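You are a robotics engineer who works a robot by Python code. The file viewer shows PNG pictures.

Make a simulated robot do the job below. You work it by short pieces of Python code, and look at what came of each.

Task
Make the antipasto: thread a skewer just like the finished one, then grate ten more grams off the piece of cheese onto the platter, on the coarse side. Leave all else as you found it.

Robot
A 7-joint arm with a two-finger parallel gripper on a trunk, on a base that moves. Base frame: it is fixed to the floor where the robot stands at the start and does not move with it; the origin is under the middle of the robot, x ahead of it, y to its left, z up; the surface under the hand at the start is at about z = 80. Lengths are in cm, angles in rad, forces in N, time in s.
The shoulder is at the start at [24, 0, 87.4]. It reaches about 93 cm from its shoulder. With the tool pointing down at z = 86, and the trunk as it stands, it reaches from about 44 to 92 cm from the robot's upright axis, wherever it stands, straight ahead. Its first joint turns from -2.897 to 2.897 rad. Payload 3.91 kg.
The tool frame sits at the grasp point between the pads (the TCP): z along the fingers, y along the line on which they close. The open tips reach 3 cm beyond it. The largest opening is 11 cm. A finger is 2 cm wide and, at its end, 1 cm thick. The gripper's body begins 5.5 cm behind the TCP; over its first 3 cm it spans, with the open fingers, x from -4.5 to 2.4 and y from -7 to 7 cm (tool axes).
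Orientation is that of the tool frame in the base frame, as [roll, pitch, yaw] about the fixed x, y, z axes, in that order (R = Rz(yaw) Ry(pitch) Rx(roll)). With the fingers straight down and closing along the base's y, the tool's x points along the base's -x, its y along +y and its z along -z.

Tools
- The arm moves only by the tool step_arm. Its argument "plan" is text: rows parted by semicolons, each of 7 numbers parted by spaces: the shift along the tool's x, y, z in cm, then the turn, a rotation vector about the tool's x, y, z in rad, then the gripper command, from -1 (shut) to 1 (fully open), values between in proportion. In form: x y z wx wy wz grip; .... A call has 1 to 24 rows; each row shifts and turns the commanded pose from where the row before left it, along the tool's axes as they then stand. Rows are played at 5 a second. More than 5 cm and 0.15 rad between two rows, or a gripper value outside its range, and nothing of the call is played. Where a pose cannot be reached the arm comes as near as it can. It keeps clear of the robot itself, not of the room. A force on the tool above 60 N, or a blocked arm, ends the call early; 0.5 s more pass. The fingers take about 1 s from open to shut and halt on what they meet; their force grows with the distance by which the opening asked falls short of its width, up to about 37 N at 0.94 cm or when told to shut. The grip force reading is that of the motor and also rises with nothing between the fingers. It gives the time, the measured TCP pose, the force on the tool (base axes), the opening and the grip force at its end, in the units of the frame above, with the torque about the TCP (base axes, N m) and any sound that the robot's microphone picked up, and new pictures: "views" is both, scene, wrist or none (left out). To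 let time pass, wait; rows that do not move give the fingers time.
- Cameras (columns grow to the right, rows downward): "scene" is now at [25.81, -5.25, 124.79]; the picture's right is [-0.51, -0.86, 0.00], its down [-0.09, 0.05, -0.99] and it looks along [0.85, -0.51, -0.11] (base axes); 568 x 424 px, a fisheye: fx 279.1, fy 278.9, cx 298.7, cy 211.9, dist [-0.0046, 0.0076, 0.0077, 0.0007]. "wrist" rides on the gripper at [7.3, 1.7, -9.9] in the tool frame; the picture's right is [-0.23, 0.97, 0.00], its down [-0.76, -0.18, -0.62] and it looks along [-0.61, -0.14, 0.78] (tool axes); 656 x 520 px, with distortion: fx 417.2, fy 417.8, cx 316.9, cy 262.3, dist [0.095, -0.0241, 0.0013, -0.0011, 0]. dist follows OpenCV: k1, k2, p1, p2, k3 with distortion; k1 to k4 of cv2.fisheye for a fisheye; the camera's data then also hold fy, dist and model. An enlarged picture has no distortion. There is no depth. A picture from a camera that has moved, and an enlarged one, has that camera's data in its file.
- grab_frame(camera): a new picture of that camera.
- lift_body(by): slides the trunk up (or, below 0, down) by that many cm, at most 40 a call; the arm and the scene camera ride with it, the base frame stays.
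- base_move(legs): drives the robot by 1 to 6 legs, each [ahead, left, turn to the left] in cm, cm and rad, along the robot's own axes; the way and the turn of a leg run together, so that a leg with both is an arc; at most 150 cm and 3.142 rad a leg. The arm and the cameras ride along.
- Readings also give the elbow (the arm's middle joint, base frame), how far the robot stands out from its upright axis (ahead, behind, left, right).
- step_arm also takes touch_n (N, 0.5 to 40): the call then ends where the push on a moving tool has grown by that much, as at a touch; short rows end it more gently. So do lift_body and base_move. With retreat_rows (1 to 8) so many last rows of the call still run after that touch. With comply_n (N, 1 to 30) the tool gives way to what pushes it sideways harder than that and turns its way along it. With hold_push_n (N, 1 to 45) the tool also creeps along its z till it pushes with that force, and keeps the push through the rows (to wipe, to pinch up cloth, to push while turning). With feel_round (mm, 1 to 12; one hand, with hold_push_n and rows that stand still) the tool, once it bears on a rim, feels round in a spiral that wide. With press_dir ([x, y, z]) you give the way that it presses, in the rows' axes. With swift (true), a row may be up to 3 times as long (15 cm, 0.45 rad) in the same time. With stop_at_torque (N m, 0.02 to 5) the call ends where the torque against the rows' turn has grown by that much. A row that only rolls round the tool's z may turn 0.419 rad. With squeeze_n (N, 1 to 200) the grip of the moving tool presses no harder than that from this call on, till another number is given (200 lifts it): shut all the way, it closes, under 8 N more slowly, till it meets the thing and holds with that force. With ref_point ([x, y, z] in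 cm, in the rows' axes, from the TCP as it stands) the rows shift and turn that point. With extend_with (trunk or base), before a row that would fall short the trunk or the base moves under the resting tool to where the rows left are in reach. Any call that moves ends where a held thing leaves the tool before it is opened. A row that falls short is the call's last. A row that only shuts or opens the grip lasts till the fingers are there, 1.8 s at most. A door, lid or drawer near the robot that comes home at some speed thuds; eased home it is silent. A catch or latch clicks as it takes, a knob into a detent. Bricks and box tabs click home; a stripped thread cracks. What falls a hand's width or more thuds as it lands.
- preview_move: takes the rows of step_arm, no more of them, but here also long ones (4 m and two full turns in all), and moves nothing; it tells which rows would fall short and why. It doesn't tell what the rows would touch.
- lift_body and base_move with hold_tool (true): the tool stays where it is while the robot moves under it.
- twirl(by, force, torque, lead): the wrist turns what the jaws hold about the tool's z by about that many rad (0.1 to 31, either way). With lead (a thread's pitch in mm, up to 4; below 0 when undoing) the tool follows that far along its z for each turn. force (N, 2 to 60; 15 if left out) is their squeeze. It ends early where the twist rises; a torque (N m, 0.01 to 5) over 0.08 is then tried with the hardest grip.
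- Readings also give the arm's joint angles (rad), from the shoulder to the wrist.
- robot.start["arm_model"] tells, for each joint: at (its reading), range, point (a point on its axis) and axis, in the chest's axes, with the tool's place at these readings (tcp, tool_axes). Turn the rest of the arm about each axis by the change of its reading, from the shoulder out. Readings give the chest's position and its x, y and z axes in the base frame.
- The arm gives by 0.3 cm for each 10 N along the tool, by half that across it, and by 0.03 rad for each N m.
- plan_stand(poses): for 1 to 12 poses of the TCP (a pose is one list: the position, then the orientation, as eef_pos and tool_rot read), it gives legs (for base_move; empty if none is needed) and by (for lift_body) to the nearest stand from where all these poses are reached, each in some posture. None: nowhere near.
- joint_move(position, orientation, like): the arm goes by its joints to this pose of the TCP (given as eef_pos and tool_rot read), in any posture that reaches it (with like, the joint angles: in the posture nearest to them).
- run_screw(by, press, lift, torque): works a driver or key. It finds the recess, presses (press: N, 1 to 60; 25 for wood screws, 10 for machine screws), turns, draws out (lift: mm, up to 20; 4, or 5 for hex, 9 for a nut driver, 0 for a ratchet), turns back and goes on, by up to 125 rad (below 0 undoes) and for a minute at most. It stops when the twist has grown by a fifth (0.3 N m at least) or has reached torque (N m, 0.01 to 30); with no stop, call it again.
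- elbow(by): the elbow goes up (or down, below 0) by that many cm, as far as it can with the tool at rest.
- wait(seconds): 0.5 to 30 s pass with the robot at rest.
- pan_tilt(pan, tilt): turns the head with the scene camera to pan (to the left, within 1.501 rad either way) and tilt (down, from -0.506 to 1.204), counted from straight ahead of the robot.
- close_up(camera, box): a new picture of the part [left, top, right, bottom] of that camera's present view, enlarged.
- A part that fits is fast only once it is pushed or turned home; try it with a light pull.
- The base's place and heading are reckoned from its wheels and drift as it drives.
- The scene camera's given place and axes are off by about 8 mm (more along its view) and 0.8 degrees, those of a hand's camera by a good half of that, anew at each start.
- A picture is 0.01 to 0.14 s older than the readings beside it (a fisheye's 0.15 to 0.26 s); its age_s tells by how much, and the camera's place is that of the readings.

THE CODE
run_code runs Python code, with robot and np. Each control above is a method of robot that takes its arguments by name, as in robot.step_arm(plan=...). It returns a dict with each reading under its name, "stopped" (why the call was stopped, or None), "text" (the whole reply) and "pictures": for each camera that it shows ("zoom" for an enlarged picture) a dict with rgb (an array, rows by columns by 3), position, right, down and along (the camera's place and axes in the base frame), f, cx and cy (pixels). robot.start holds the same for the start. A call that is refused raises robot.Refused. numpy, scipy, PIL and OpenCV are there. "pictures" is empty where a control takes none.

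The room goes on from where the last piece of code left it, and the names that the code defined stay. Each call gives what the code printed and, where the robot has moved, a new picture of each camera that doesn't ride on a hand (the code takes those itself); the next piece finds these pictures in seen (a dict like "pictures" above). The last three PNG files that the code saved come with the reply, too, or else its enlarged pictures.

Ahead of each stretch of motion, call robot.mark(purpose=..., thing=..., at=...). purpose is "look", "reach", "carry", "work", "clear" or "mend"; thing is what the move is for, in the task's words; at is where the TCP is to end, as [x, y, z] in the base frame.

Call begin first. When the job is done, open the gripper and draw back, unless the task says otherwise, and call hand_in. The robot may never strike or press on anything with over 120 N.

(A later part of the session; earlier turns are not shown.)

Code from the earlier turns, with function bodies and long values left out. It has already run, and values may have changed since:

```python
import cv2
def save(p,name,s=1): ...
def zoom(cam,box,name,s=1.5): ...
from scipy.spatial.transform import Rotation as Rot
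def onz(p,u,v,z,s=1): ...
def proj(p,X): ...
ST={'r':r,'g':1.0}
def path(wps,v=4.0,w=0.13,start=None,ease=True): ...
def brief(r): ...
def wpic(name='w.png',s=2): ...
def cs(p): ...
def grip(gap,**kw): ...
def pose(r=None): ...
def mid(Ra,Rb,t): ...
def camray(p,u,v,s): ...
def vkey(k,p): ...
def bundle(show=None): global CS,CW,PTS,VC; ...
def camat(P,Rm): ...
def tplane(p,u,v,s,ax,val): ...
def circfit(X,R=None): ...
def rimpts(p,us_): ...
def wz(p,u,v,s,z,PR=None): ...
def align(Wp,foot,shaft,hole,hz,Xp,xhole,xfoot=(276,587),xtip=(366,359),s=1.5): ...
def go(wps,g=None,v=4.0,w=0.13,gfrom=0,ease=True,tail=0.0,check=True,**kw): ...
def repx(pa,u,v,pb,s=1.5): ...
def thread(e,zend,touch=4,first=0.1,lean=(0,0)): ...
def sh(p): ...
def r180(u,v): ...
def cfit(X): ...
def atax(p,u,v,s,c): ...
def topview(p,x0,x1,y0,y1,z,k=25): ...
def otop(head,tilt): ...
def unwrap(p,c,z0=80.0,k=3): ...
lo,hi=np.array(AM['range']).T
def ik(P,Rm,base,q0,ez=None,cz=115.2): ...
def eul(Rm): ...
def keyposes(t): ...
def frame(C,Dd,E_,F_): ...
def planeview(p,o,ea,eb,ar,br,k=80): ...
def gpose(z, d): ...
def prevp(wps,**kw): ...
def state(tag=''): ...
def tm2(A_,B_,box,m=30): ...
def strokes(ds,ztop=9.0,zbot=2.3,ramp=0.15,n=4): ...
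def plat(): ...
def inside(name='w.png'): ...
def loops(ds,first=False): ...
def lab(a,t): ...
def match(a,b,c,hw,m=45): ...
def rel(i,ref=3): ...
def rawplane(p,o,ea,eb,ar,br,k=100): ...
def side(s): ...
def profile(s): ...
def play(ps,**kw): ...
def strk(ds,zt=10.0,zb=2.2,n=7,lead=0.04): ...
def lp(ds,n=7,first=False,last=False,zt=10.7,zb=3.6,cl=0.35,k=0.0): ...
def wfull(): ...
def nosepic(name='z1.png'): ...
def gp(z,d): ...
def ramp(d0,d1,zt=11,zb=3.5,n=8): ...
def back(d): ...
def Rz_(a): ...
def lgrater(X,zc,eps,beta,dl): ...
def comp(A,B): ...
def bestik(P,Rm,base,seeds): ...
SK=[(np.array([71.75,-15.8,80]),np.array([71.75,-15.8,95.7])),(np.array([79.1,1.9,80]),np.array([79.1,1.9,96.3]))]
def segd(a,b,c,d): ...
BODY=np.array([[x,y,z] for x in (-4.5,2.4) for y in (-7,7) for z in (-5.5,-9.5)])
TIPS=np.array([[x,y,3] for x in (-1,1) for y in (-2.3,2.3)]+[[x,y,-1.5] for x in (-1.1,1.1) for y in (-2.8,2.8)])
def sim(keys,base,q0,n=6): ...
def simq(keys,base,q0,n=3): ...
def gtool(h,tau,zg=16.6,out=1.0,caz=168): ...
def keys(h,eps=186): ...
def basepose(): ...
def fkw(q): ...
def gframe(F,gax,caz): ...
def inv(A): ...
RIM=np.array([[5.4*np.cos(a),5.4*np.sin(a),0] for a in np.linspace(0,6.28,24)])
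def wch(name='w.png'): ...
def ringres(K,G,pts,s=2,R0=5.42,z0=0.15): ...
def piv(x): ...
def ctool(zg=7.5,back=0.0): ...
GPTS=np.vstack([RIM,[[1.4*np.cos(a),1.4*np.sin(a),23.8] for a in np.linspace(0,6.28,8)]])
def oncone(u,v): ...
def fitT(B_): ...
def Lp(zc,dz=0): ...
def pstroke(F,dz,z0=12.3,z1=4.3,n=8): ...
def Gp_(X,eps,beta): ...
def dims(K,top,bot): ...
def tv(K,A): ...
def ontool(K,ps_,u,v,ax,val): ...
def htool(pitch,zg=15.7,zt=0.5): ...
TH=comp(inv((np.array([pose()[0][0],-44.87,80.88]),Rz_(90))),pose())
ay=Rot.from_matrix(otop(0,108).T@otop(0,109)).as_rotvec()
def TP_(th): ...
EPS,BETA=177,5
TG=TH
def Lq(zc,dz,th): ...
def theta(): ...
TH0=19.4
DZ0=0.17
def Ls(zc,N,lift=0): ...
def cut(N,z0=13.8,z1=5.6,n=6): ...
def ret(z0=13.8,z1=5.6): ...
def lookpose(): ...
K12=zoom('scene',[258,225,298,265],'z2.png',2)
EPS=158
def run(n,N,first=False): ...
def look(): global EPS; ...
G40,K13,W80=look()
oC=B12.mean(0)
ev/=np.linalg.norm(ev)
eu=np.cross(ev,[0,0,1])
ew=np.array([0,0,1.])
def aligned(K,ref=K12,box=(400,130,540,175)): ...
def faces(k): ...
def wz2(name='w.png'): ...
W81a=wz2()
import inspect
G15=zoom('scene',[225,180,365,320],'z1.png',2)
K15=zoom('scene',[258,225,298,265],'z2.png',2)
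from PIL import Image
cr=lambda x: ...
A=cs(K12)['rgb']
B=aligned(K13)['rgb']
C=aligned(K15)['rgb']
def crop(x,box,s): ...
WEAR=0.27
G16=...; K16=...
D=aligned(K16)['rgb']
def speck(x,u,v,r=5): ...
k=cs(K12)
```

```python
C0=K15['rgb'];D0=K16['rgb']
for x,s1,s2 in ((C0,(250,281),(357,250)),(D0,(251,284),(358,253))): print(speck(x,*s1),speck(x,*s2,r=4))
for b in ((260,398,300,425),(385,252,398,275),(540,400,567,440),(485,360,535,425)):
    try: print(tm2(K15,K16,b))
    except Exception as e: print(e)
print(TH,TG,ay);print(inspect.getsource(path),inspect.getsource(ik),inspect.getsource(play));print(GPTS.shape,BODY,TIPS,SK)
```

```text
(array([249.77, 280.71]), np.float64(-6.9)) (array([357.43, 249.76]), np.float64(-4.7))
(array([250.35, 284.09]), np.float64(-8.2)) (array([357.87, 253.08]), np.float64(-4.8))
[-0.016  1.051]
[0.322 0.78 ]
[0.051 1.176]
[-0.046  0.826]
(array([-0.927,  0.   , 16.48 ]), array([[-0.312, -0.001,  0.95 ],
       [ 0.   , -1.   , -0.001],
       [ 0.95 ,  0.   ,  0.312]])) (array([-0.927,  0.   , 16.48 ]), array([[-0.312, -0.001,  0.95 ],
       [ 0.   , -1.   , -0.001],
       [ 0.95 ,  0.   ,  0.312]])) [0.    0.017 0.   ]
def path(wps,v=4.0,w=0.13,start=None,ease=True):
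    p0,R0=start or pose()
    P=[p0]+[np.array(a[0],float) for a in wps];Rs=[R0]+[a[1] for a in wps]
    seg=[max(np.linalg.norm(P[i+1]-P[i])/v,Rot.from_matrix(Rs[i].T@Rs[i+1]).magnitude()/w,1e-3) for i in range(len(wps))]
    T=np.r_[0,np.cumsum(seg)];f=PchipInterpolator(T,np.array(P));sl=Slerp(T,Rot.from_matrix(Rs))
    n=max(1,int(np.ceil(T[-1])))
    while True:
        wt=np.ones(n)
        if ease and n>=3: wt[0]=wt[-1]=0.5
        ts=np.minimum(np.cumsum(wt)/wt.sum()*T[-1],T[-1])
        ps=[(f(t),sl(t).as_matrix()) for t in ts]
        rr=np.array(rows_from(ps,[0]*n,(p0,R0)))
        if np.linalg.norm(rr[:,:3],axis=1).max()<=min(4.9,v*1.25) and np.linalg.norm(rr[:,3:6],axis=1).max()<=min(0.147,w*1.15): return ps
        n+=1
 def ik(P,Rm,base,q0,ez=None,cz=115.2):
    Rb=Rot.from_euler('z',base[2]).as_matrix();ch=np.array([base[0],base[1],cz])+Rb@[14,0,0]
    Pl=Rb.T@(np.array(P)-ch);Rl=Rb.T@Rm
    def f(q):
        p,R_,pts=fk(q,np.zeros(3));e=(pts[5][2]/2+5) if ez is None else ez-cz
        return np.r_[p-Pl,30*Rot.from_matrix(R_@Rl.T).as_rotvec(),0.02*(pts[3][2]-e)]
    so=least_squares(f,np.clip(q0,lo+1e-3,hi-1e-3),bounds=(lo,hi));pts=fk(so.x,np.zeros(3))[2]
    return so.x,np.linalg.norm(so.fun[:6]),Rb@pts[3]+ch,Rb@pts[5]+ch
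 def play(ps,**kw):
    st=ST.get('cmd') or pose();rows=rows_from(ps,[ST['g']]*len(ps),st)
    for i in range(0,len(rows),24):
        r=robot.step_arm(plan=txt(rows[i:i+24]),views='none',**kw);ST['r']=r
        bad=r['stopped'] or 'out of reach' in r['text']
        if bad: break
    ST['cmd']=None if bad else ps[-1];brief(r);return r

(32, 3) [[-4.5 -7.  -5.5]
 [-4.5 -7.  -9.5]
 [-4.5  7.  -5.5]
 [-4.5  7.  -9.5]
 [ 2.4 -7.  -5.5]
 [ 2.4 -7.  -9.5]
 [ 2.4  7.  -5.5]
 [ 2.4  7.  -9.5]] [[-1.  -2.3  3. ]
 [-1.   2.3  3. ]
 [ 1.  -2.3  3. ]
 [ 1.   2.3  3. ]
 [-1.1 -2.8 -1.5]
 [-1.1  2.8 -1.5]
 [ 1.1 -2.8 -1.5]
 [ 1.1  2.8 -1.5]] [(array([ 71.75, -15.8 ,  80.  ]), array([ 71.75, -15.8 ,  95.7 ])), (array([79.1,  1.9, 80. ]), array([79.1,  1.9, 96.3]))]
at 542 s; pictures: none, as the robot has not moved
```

```python
TG=TP_(19.4)
g=comp(pose(),inv(TG));print('lip',g[0]+g[1]@[5.3,0,0],RIM if np.size(RIM)<10 else RIM[:2])
gg=cs(G16);print('strays',onz(gg,523,131,80,2),onz(gg,790,1125,80,2))
PK=[('a',Gp_([99.5,-36,91.3],150,5)),('b',Gp_([96,-41,88],112,-14)),('c',Gp_([95.3,-41,85.6],97,-48)),('d',Gp_([95.5,-40.4,86],91,-85)),('e',Gp_([95.8,-39.5,88],85,-104.3))]
def stand(az,F=(125.7,-29.7),tilt=0,dz=0,th=None):
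    G=(np.array([F[0],F[1],80.+dz]),Rz_(az));c=np.array([5.4,0,0]);R_=Rot.from_euler('y',tilt,degrees=True).as_matrix()
    return comp(comp(G,(c-R_@c,R_)),TP_(tilt if th is None else th))
q=ST['r']['joint angles'] if 'joint angles' in ST['r'] else None
print([k for k in ST['r'].keys()])
for az in (26,35,42):
    print(az);sim([('now',pose())]+PK+[('mid',stand(60,(110,-38),10,8,19.4)),('above',stand(az,tilt=19.4,dz=2)),('down',stand(az))],basepose(),q)
```

```text
lip [108.461 -28.916  90.829] [[5.4   0.    0.   ]
 [5.2   1.456 0.   ]]
strays [117.212 -32.394  80.   ] [ 72.304 -43.901  80.   ]
['stopped', 'text', 't', 'eef_pos', 'tool_rot', 'contact_force', 'torque', 'finger_gap', 'finger_force', 'joint angles', 'elbow', "joints allow a turn about the tool's z of", 'trunk travel left (down, up)', 'robot x, y, heading', 'stands out', 'chest position', 'chest axes', 'head pan, tilt', 'pictures', '_pose2']
26
now      margin/q6/skewer [ 0.49  1.48 19.46] q [ 0.18  1.67 -1.78  1.6  -1.17  1.48 -1.96] elb [ 77. -56. 118.] wr [ 98. -27. 111.] P [ 91.4 -25.9  91.5] low 95.3 88.3
a        margin/q6/skewer [ 0.49  1.34 15.34] q [ 0.38  1.67 -1.74  1.93 -1.21  1.34 -1.5 ] elb [ 73. -62. 118.] wr [ 90. -31. 111.] P [ 84.5 -27.3  92. ] low 95.8 88.8
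b        margin/q6/skewer [ 0.49  1.06 16.85] q [ 0.47  1.66 -1.76  1.79 -0.9   1.06 -1.22] elb [ 72. -64. 118.] wr [ 95. -38. 111.] P [ 89.9 -26.   94.3] low 95.9 91.3
c        margin/q6/skewer [ 0.5   0.98 21.89] q [ 0.65  1.61 -1.83  1.67 -0.2   0.98 -1.68] elb [ 67. -69. 116.] wr [ 96. -50. 106.] P [ 94.1 -31.2  99.8] low 97.3 97.9
d        margin/q6/skewer [ 0.57  1.03 28.66] q [ 0.73  1.49 -1.97  1.47  0.42  1.35 -2.09] elb [ 64. -71. 111.] wr [ 96. -61.  97.] P [ 95.5 -41.1 103.3] low 96.1 101.8
e        margin/q6/skewer [ 0.48  1.38 36.08] q [ 0.76  1.43 -2.03  1.44  0.69  1.53 -2.23] elb [ 63. -71. 108.] wr [ 94. -62.  92.] P [ 95.2 -45.8 104.1] low 94.8 102.4
mid      margin/q6/skewer [ 0.45  1.06 39.56] q [ 0.47  1.48 -1.99  1.29  1.02  1.06 -2.56] elb [ 71. -64. 110.] wr [102. -52.  96.] P [110.9 -36.4 105. ] low 96.6 103.4
above    margin/q6/skewer [ 0.    0.85 29.38] q [-0.28  1.45 -2.57  0.48  2.18  0.86 -2.87] elb [ 80. -41. 108.] wr [112. -36.  93.] P [129.9 -27.7  99.4] low 92.1 97.9
down     margin/q6/skewer [-1.18  0.87 31.22] q [-0.13  1.54 -2.57  0.83  2.19  1.03 -3.  ] elb [ 80. -46. 111.] wr [108. -39.  90.] P [124.9 -30.1  96.5] low 89.2 95.0
35
now      margin/q6/skewer [ 0.49  1.48 19.46] q [ 0.18  1.67 -1.78  1.6  -1.17  1.48 -1.96] elb [ 77. -56. 118.] wr [ 98. -27. 111.] P [ 91.4 -25.9  91.5] low 95.3 88.3
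a        margin/q6/skewer [ 0.49  1.34 15.34] q [ 0.38  1.67 -1.74  1.93 -1.21  1.34 -1.5 ] elb [ 73. -62. 118.] wr [ 90. -31. 111.] P [ 84.5 -27.3  92. ] low 95.8 88.8
b        margin/q6/skewer [ 0.49  1.06 16.85] q [ 0.47  1.66 -1.76  1.79 -0.9   1.06 -1.22] elb [ 72. -64. 118.] wr [ 95. -38. 111.] P [ 89.9 -26.   94.3] low 95.9 91.3
c        margin/q6/skewer [ 0.5   0.98 21.89] q [ 0.65  1.61 -1.83  1.67 -0.2   0.98 -1.68] elb [ 67. -69. 116.] wr [ 96. -50. 106.] P [ 94.1 -31.2  99.8] low 97.3 97.9
d        margin/q6/skewer [ 0.57  1.03 28.66] q [ 0.73  1.49 -1.97  1.47  0.42  1.35 -2.09] elb [ 64. -71. 111.] wr [ 96. -61.  97.] P [ 95.5 -41.1 103.3] low 96.1 101.8
e        margin/q6/skewer [ 0.48  1.38 36.08] q [ 0.76  1.43 -2.03  1.44  0.69  1.53 -2.23] elb [ 63. -71. 108.] wr [ 94. -62.  92.] P [ 95.2 -45.8 104.1] low 94.8 102.4
mid      margin/q6/skewer [ 0.45  1.06 39.56] q [ 0.47  1.48 -1.99  1.29  1.02  1.06 -2.56] elb [ 71. -64. 110.] wr [102. -52.  96.] P [110.9 -36.4 105. ] low 96.6 103.4
above    margin/q6/skewer [-0.27  0.85 26.11] q [-0.31  1.33 -2.37  0.2   1.67  0.85 -2.51] elb [ 79. -39. 104.] wr [113. -38.  93.] P [129.5 -27.   99.4] low 92.1 97.9
down     margin/q6/skewer [ 0.    0.89 28.89] q [-0.    1.42 -2.2   0.78  1.65  0.89 -2.89] elb [ 79. -50. 108.] wr [109. -41.  90.] P [124.9 -30.2  96.5] low 89.2 95.0
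42
now      margin/q6/skewer [ 0.49  1.48 19.46] q [ 0.18  1.67 -1.78  1.6  -1.17  1.48 -1.96] elb [ 77. -56. 118.] wr [ 98. -27. 111.] P [ 91.4 -25.9  91.5] low 95.3 88.3
a        margin/q6/skewer [ 0.49  1.34 15.34] q [ 0.38  1.67 -1.74  1.93 -1.21  1.34 -1.5 ] elb [ 73. -62. 118.] wr [ 90. -31. 111.] P [ 84.5 -27.3  92. ] low 95.8 88.8
b        margin/q6/skewer [ 0.49  1.06 16.85] q [ 0.47  1.66 -1.76  1.79 -0.9   1.06 -1.22] elb [ 72. -64. 118.] wr [ 95. -38. 111.] P [ 89.9 -26.   94.3] low 95.9 91.3
c        margin/q6/skewer [ 0.5   0.98 21.89] q [ 0.65  1.61 -1.83  1.67 -0.2   0.98 -1.68] elb [ 67. -69. 116.] wr [ 96. -50. 106.] P [ 94.1 -31.2  99.8] low 97.3 97.9
d        margin/q6/skewer [ 0.57  1.03 28.66] q [ 0.73  1.49 -1.97  1.47  0.42  1.35 -2.09] elb [ 64. -71. 111.] wr [ 96. -61.  97.] P [ 95.5 -41.1 103.3] low 96.1 101.8
e        margin/q6/skewer [ 0.48  1.38 36.08] q [ 0.76  1.43 -2.03  1.44  0.69  1.53 -2.23] elb [ 63. -71. 108.] wr [ 94. -62.  92.] P [ 95.2 -45.8 104.1] low 94.8 102.4
mid      margin/q6/skewer [ 0.45  1.06 39.56] q [ 0.47  1.48 -1.99  1.29  1.02  1.06 -2.56] elb [ 71. -64. 110.] wr [102. -52.  96.] P [110.9 -36.4 105. ] low 96.6 103.4
above    margin/q6/skewer [-1.17  0.92 26.71] q [-0.3   1.34 -2.4   0.2   1.57  0.92 -2.38] elb [ 79. -40. 104.] wr [113. -39.  94.] P [129.2 -26.6  99.4] low 92.1 97.9
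down     margin/q6/skewer [-0.71  0.93 26.89] q [-0.09  1.43 -2.41  0.62  1.65  1.02 -2.63] elb [ 79. -47. 108.] wr [111. -43.  90.] P [125.  -30.3  96.5] low 89.2 95.0
at 542 s; pictures: none, as the robot has not moved
```

```python
s=seen['scene'];print([onz(cs(s),u,v,80,1).round(1) for u,v in ((200,356),(300,361))])
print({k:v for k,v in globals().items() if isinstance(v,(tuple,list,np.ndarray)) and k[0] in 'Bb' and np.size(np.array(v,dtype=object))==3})
def ev_(base,az,q0):
    q=np.array(q0);out=[]
    ks=[stand(az+12,(118,-33),10,5,19.4),stand(az,(125.2,-29.8),tilt=19.4,dz=2),stand(az,(125.2,-29.8))]
    for P,Rm in ks:
        q,e,el,wr=ik(P,Rm,base,q);out.append(min((q-lo).min(),(hi-q).min()) if e<0.05 else -e)
    return np.round(out,2),q.round(2),el.round()
qm=[0.47,1.48,-1.99,1.29,1.02,1.06,-2.56]
for b in ((26,-32.25,-.353),(28,-32.25,-.353),(26,-24,-.353),(26,-16,-.353),(25,-32.25,0),(25,-24,0),(26,-16,0)):
    for az in (28,35): print(b,az,*ev_(b,az,qm))
print(lo,hi)
```

```text
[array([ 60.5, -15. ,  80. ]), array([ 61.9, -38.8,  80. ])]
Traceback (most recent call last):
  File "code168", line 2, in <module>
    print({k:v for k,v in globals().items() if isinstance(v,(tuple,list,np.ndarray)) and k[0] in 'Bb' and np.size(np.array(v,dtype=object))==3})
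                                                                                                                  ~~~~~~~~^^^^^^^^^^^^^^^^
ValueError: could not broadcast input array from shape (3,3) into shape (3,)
at 542 s; pictures: none, as the robot has not moved
```

```python
def ev_(base,az,q0):
    q=np.array(q0);out=[]
    ks=[stand(az+12,(118,-33),10,5,19.4),stand(az,(125.2,-29.8),tilt=19.4,dz=2),stand(az,(125.2,-29.8))]
    for P,Rm in ks:
        q,e,el,wr=ik(P,Rm,base,q);out.append(min((q-lo).min(),(hi-q).min()) if e<0.05 else -e)
    return np.round(out,2),q.round(2),el.round()
qm=[0.47,1.48,-1.99,1.29,1.02,1.06,-2.56]
for b in ((26,-32.25,-.353),(28,-32.25,-.353),(26,-24,-.353),(26,-16,-.353),(25,-32.25,0),(25,-24,0),(26,-16,0)):
    for az in (28,35): print(b,az,*ev_(b,az,qm))
print(lo,hi);print(basepose())
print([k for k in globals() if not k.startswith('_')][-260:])
```

```text
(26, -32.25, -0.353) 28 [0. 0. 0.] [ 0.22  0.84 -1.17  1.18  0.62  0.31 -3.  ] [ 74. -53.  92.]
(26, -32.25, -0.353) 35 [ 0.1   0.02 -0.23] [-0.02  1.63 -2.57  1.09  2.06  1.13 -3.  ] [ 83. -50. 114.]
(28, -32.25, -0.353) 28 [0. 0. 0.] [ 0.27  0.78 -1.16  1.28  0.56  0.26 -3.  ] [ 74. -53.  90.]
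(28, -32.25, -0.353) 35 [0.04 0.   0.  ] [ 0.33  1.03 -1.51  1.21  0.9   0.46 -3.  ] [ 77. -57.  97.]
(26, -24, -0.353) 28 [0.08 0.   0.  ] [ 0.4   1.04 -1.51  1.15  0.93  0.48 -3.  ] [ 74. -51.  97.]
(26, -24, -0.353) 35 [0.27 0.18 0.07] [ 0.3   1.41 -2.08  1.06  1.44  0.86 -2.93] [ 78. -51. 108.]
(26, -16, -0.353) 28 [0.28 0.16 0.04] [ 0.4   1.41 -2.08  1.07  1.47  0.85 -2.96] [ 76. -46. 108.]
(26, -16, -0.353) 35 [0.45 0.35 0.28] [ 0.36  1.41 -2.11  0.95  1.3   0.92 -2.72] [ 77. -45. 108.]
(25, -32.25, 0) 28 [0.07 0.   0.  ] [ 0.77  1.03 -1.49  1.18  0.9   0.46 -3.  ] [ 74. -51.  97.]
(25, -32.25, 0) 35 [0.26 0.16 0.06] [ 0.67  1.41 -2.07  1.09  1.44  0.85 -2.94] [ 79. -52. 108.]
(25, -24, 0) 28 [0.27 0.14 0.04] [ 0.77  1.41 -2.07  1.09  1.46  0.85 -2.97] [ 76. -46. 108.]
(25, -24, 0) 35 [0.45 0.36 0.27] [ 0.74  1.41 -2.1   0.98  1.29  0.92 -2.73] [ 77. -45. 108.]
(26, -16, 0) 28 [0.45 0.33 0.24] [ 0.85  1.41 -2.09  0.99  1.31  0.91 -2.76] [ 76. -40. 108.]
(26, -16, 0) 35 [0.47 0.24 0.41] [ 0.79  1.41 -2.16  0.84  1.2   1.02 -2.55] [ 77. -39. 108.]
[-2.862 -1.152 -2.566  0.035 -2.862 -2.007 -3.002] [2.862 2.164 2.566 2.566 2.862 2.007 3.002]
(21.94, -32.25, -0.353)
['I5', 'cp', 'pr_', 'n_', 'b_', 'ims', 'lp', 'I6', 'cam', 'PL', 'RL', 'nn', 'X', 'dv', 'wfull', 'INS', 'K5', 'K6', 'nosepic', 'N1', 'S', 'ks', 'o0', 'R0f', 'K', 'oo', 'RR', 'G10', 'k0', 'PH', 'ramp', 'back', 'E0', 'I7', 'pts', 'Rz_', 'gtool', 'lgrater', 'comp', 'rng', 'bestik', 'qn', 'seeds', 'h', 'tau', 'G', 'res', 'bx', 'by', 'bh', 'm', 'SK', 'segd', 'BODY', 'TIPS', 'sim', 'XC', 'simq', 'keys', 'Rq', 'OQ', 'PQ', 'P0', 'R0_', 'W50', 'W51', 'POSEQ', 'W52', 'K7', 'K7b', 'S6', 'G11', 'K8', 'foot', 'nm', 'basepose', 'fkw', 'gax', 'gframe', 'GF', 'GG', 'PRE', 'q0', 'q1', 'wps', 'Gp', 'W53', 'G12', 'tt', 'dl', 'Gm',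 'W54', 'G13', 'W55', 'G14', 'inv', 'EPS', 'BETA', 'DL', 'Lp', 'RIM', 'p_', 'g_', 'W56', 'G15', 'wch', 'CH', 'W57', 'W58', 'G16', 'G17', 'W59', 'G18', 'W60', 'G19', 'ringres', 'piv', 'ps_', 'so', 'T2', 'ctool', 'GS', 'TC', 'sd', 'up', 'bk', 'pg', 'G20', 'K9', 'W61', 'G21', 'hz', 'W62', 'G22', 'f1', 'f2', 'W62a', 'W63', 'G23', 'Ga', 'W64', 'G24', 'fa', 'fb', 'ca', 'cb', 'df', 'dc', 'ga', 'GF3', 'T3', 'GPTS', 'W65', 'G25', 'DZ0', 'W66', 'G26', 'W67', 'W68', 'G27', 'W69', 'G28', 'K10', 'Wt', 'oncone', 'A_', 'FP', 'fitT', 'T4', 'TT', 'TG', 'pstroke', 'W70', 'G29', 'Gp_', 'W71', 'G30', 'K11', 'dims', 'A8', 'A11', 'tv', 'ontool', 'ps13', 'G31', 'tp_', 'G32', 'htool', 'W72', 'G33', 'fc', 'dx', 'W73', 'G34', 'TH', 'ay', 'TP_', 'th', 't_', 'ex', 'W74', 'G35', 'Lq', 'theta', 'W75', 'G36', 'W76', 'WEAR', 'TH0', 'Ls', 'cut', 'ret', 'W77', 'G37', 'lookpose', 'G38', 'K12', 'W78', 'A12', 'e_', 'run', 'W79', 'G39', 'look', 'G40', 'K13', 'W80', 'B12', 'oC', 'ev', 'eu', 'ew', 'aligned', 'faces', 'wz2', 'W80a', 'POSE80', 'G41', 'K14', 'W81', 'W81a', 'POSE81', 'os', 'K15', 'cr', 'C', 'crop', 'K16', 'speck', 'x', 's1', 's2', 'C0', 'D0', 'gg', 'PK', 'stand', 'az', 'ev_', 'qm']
at 542 s; pictures: none, as the robot has not moved
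```

```python
PK=[Gp_([100,-35.5,91.3],152,5),Gp_([96.5,-41,88.6],114,-10),Gp_([96,-41.2,85.8],97,-48),Gp_([96,-40.6,86.3],91,-85),Gp_([96.3,-39.8,88],87,-104.3)]
ps=path(PK,v=3,w=0.11,start=ST['cmd'])
mn=[]
for p in ps:
    g=comp(p,inv(TG));P=g[0]+GPTS@g[1].T
    line=np.array([g[0]+g[1]@[max(5.3-0.255*z,1.4),0,z] for z in np.arange(0,25.1,1)])
    l=(line-oC)@np.stack([eu,ev,ew],1);d=np.maximum(np.abs(l-[3,0,2.5])-[3.1,2.2,2.5],0);mn.append(np.linalg.norm(d,axis=1).min().round(1))
print(len(ps),np.array(mn))
robot.mark(purpose='work',thing='pour the grated cheese onto the platter',at=[float(x) for x in PK[-1][0]])
go(PK,v=3,w=0.11)
G50=zoom('scene',[225,180,365,320],'z1.png',2);K50=zoom('scene',[275,205,355,285],'z2.png',2);W90=wpic()
```

```text
25 [4.1 4.1 4.4 4.4 4.4 4.2 4.  3.9 3.8 3.4 3.2 3.3 3.7 4.1 4.5 4.5 4.6 4.9 5.3 5.5 5.6 5.4 5.2 5.2 5.3]
t 548.2 pos [95.93, -46.03, 104.06] rot [0.001, -0.913, -1.627] F [0.2, -0.9, -1.9] T [-0.02, 0.02, 0.0] gap 2.73 37.0 
 q [0.792, 0.841, -1.319, 1.395, -0.105, 1.389, -1.63] elb [59.07, -64.47, 91.68] stop None
  >> joints allow a turn about the tool's z of: [5.411, -1.571]
 err [-0.067  0.144 -0.07 ] [-0.    -0.001 -0.001] rows 25
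at 548 s; pictures: scene, z1.png, z2.png, w.png
```

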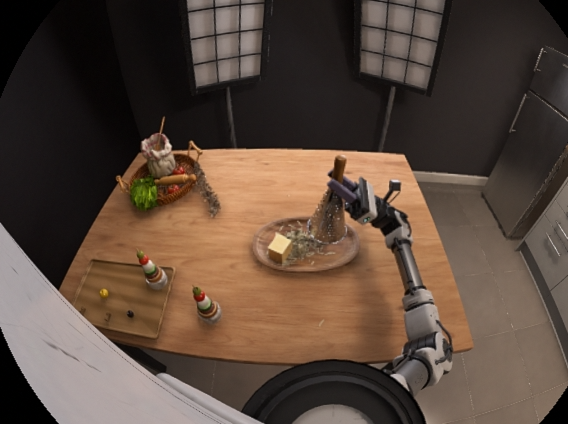

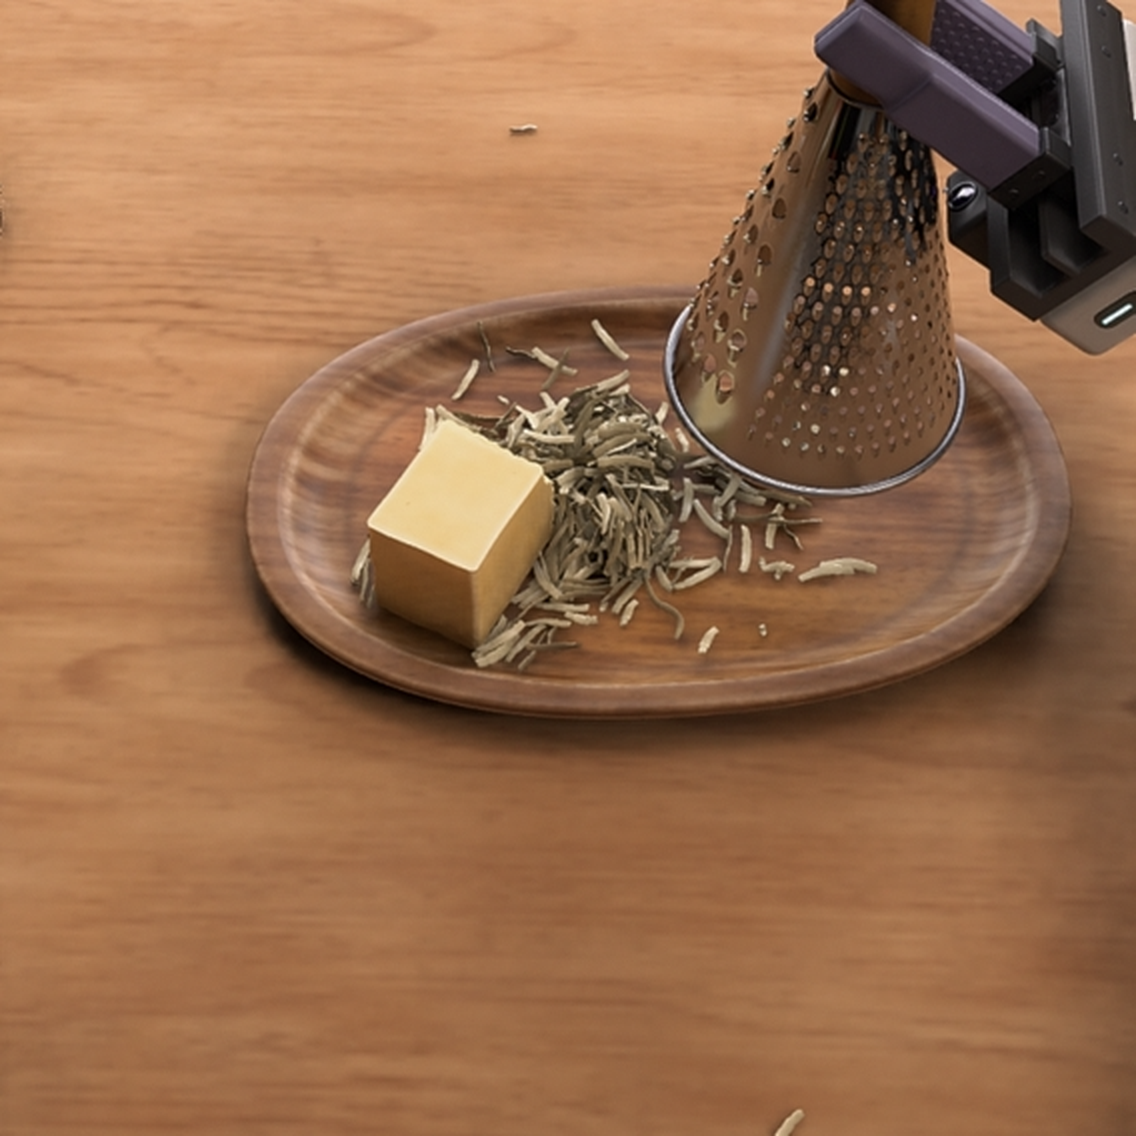

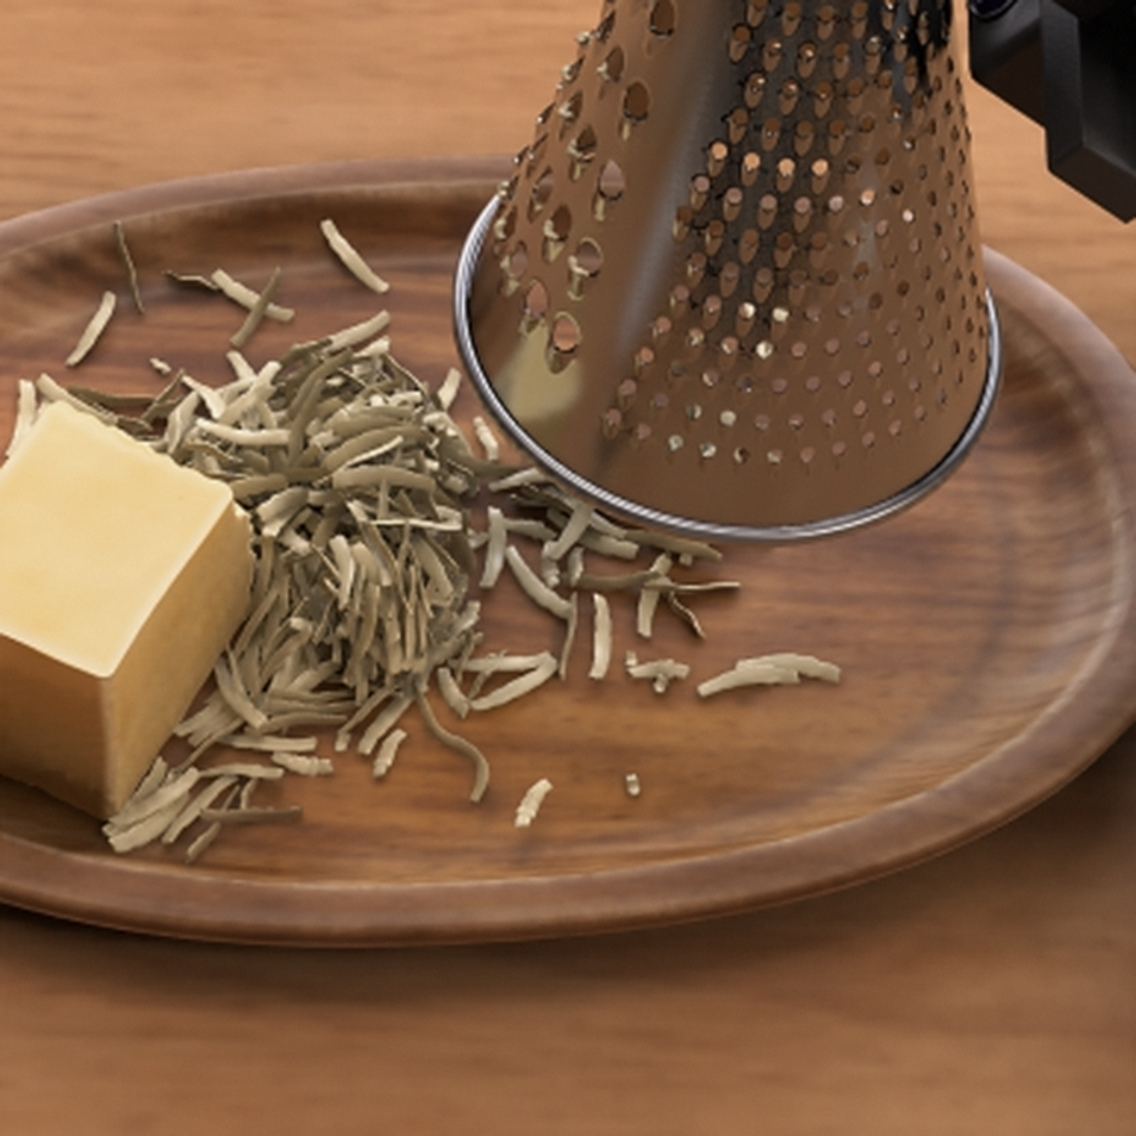

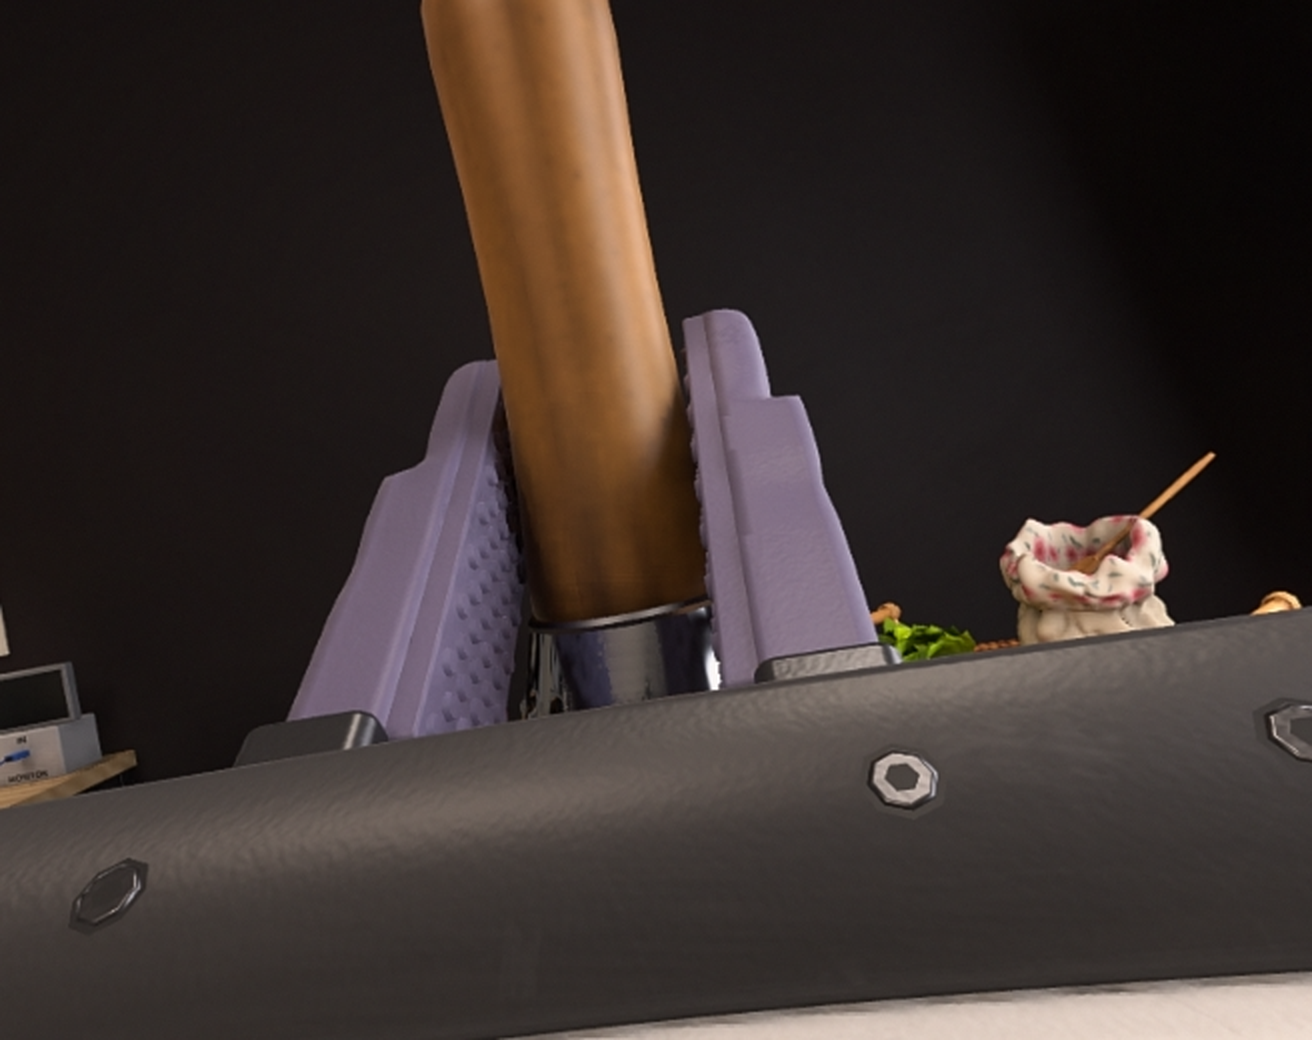

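```python
E=Gp_([104,-38.5,91],76,-104.3)
robot.mark(purpose='carry',thing='grater',at=[float(x) for x in stand(33,(125.2,-29.8))[0]])
r=robot.elbow(by=20);ST['r']=r;brief(r);ST['cmd']=None
go([E],v=3,w=0.11)
G51=zoom('scene',[225,180,365,320],'z1.png',2);K51=zoom('scene',[272,208,342,278],'z2.png',2.4)
```

```text
t 550.1 pos [95.9, -46.2, 104.15] rot [0.002, -0.913, -1.629] F [0.3, 0.1, -1.6] T [-0.02, 0.02, 0.02] gap 2.73 36.8 
 q [0.663, 1.531, -2.171, 1.389, 0.833, 1.649, -2.283] elb [65.87, -69.62, 111.38] stop None
t 551.2 pos [102.5, -44.58, 107.13] rot [-0.005, -0.918, -1.814] F [0.3, 0.4, -1.4] T [-0.03, 0.01, -0.03] gap 2.73 37.3 
 q [0.621, 1.501, -2.042, 1.332, 0.897, 1.443, -2.313] elb [67.21, -68.71, 110.95] stop None
  >> joints allow a turn about the tool's z of: [5.411, -1.571]
 err [ 0.026  0.051 -0.036] [-0.003  0.003 -0.   ] rows 3
at 551 s; pictures: scene, z1.png, z2.png
```

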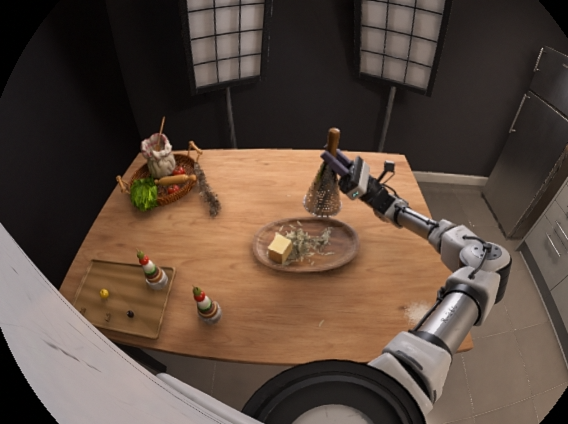

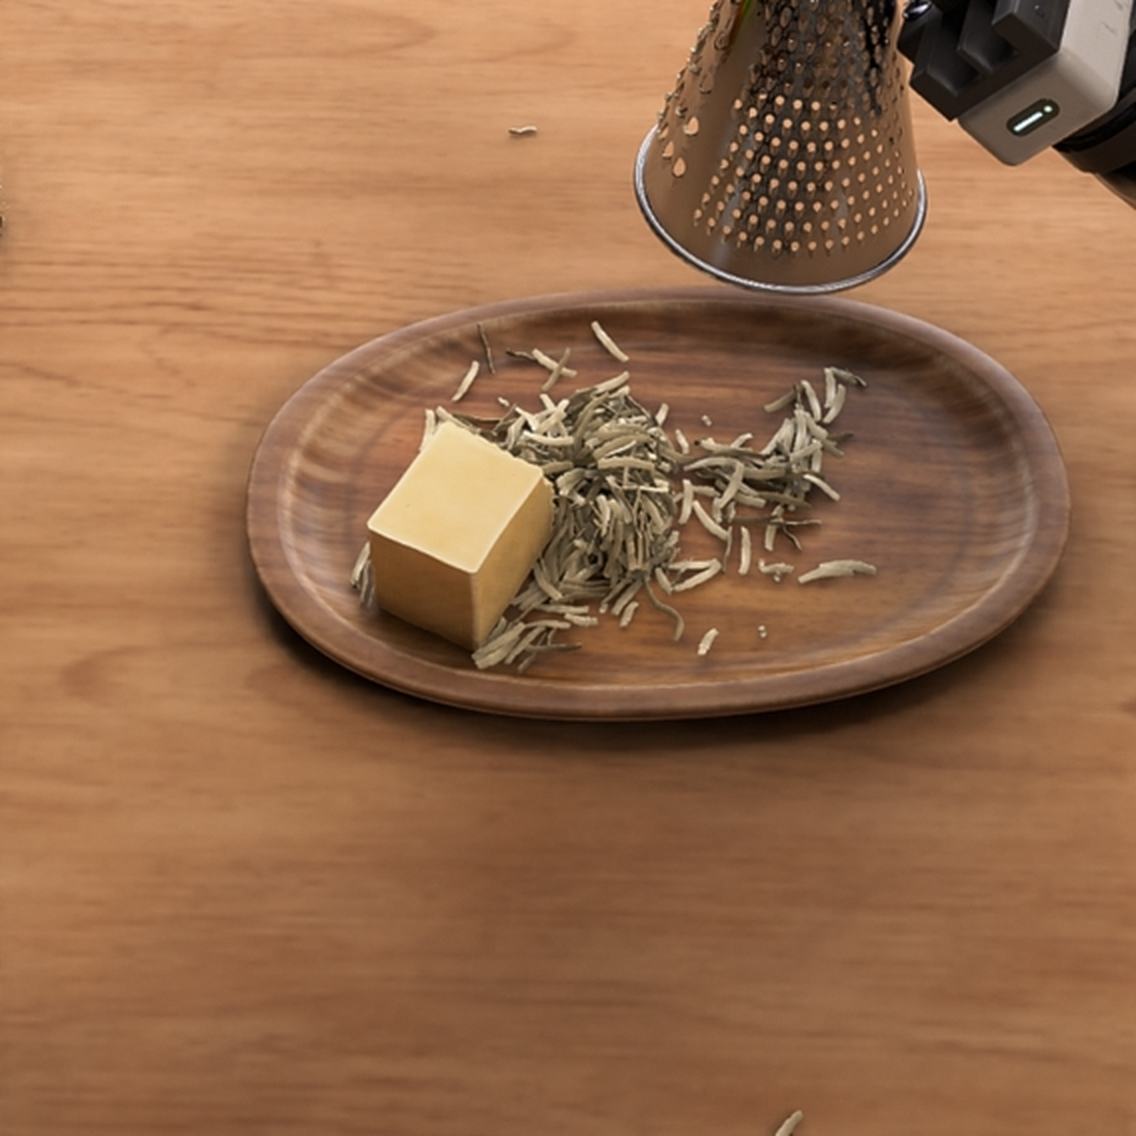

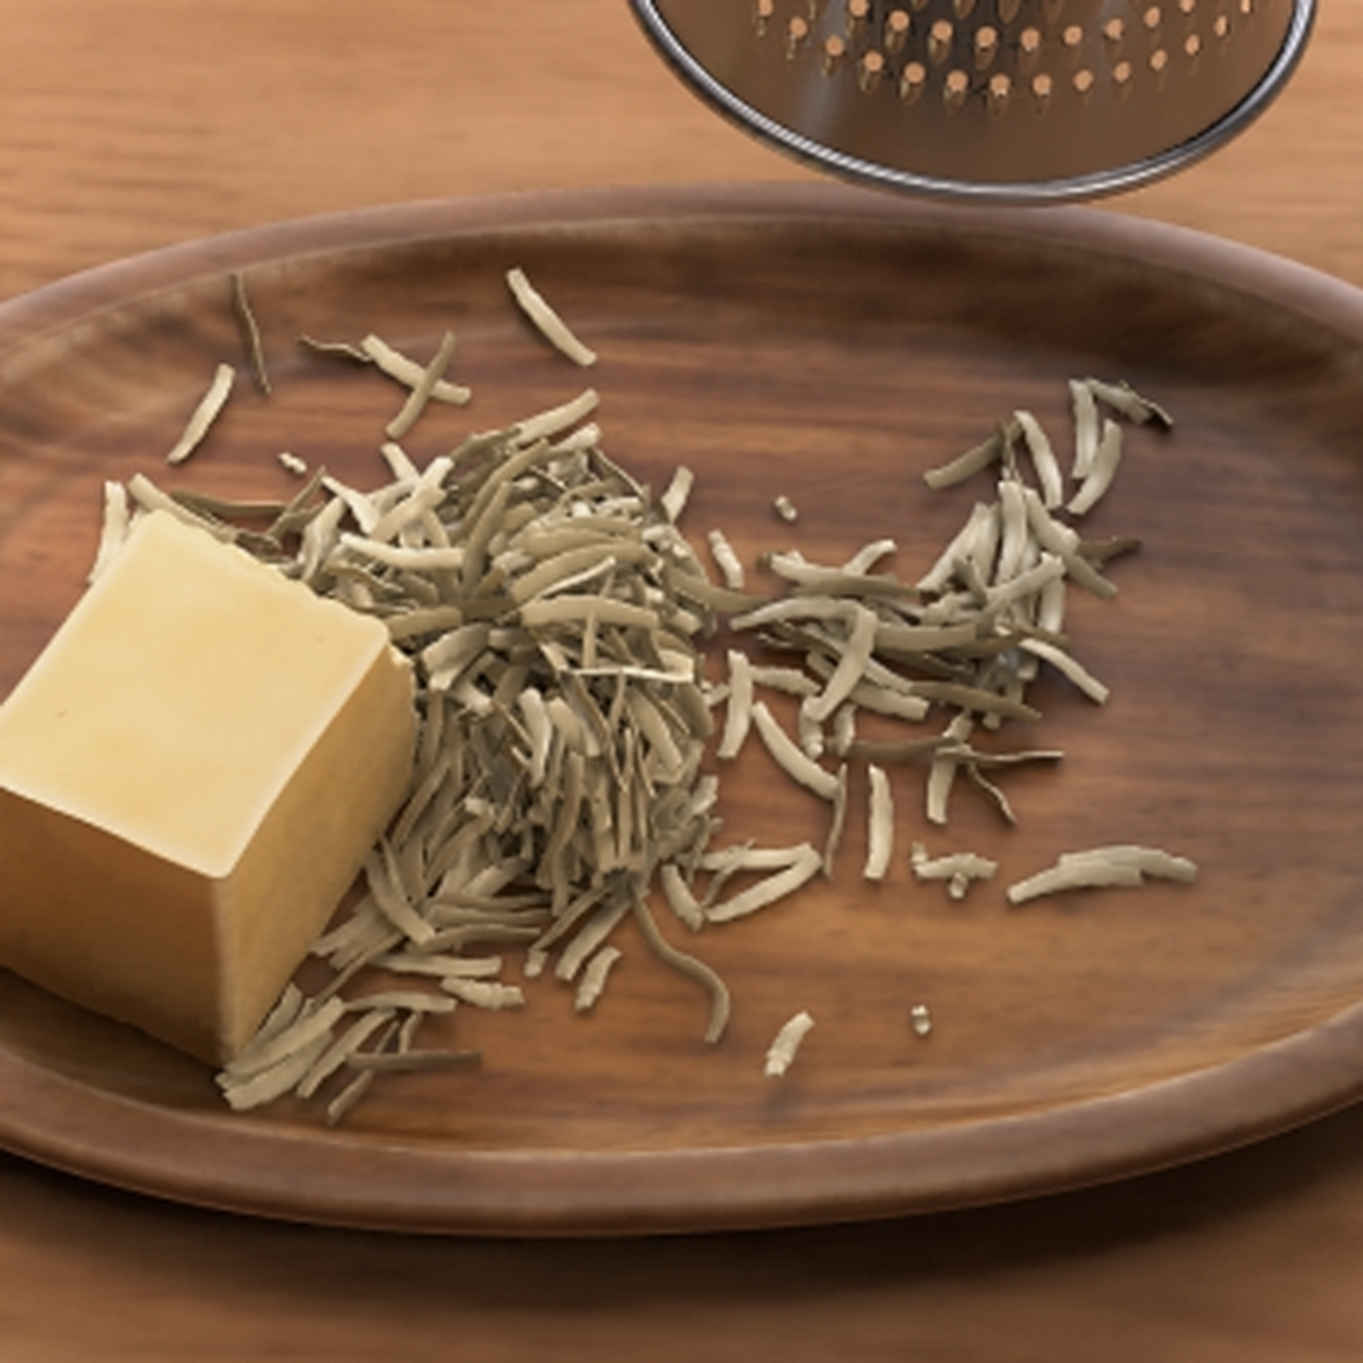

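```python
K17=zoom('scene',[258,225,298,265],'z2.png',1);K18=zoom('scene',[298,222,338,262],'z2.png',1)
def cr2(x,box,s): return cv2.resize(x['rgb'][box[1]:box[3],box[0]:box[2]],None,fx=s,fy=s,interpolation=cv2.INTER_CUBIC)
bx=(250,85,550,330)
Image.fromarray(np.vstack([np.hstack([cr2(K12,bx,2.6),cr2(K13,bx,2.6)]),np.hstack([cr2(K15,bx,2.6),cr2(K17,bx,2.6)])])).save('a.png')
Image.fromarray(np.hstack([cr2(K18,(170,170,400,380),4),cv2.resize(G15['rgb'][175:285,325:445],(920,840),interpolation=cv2.INTER_CUBIC)])).save('b.png')
save(W81a,'c.png',2)
```

```text
at 551 s; pictures: a.png, b.png, c.png
```

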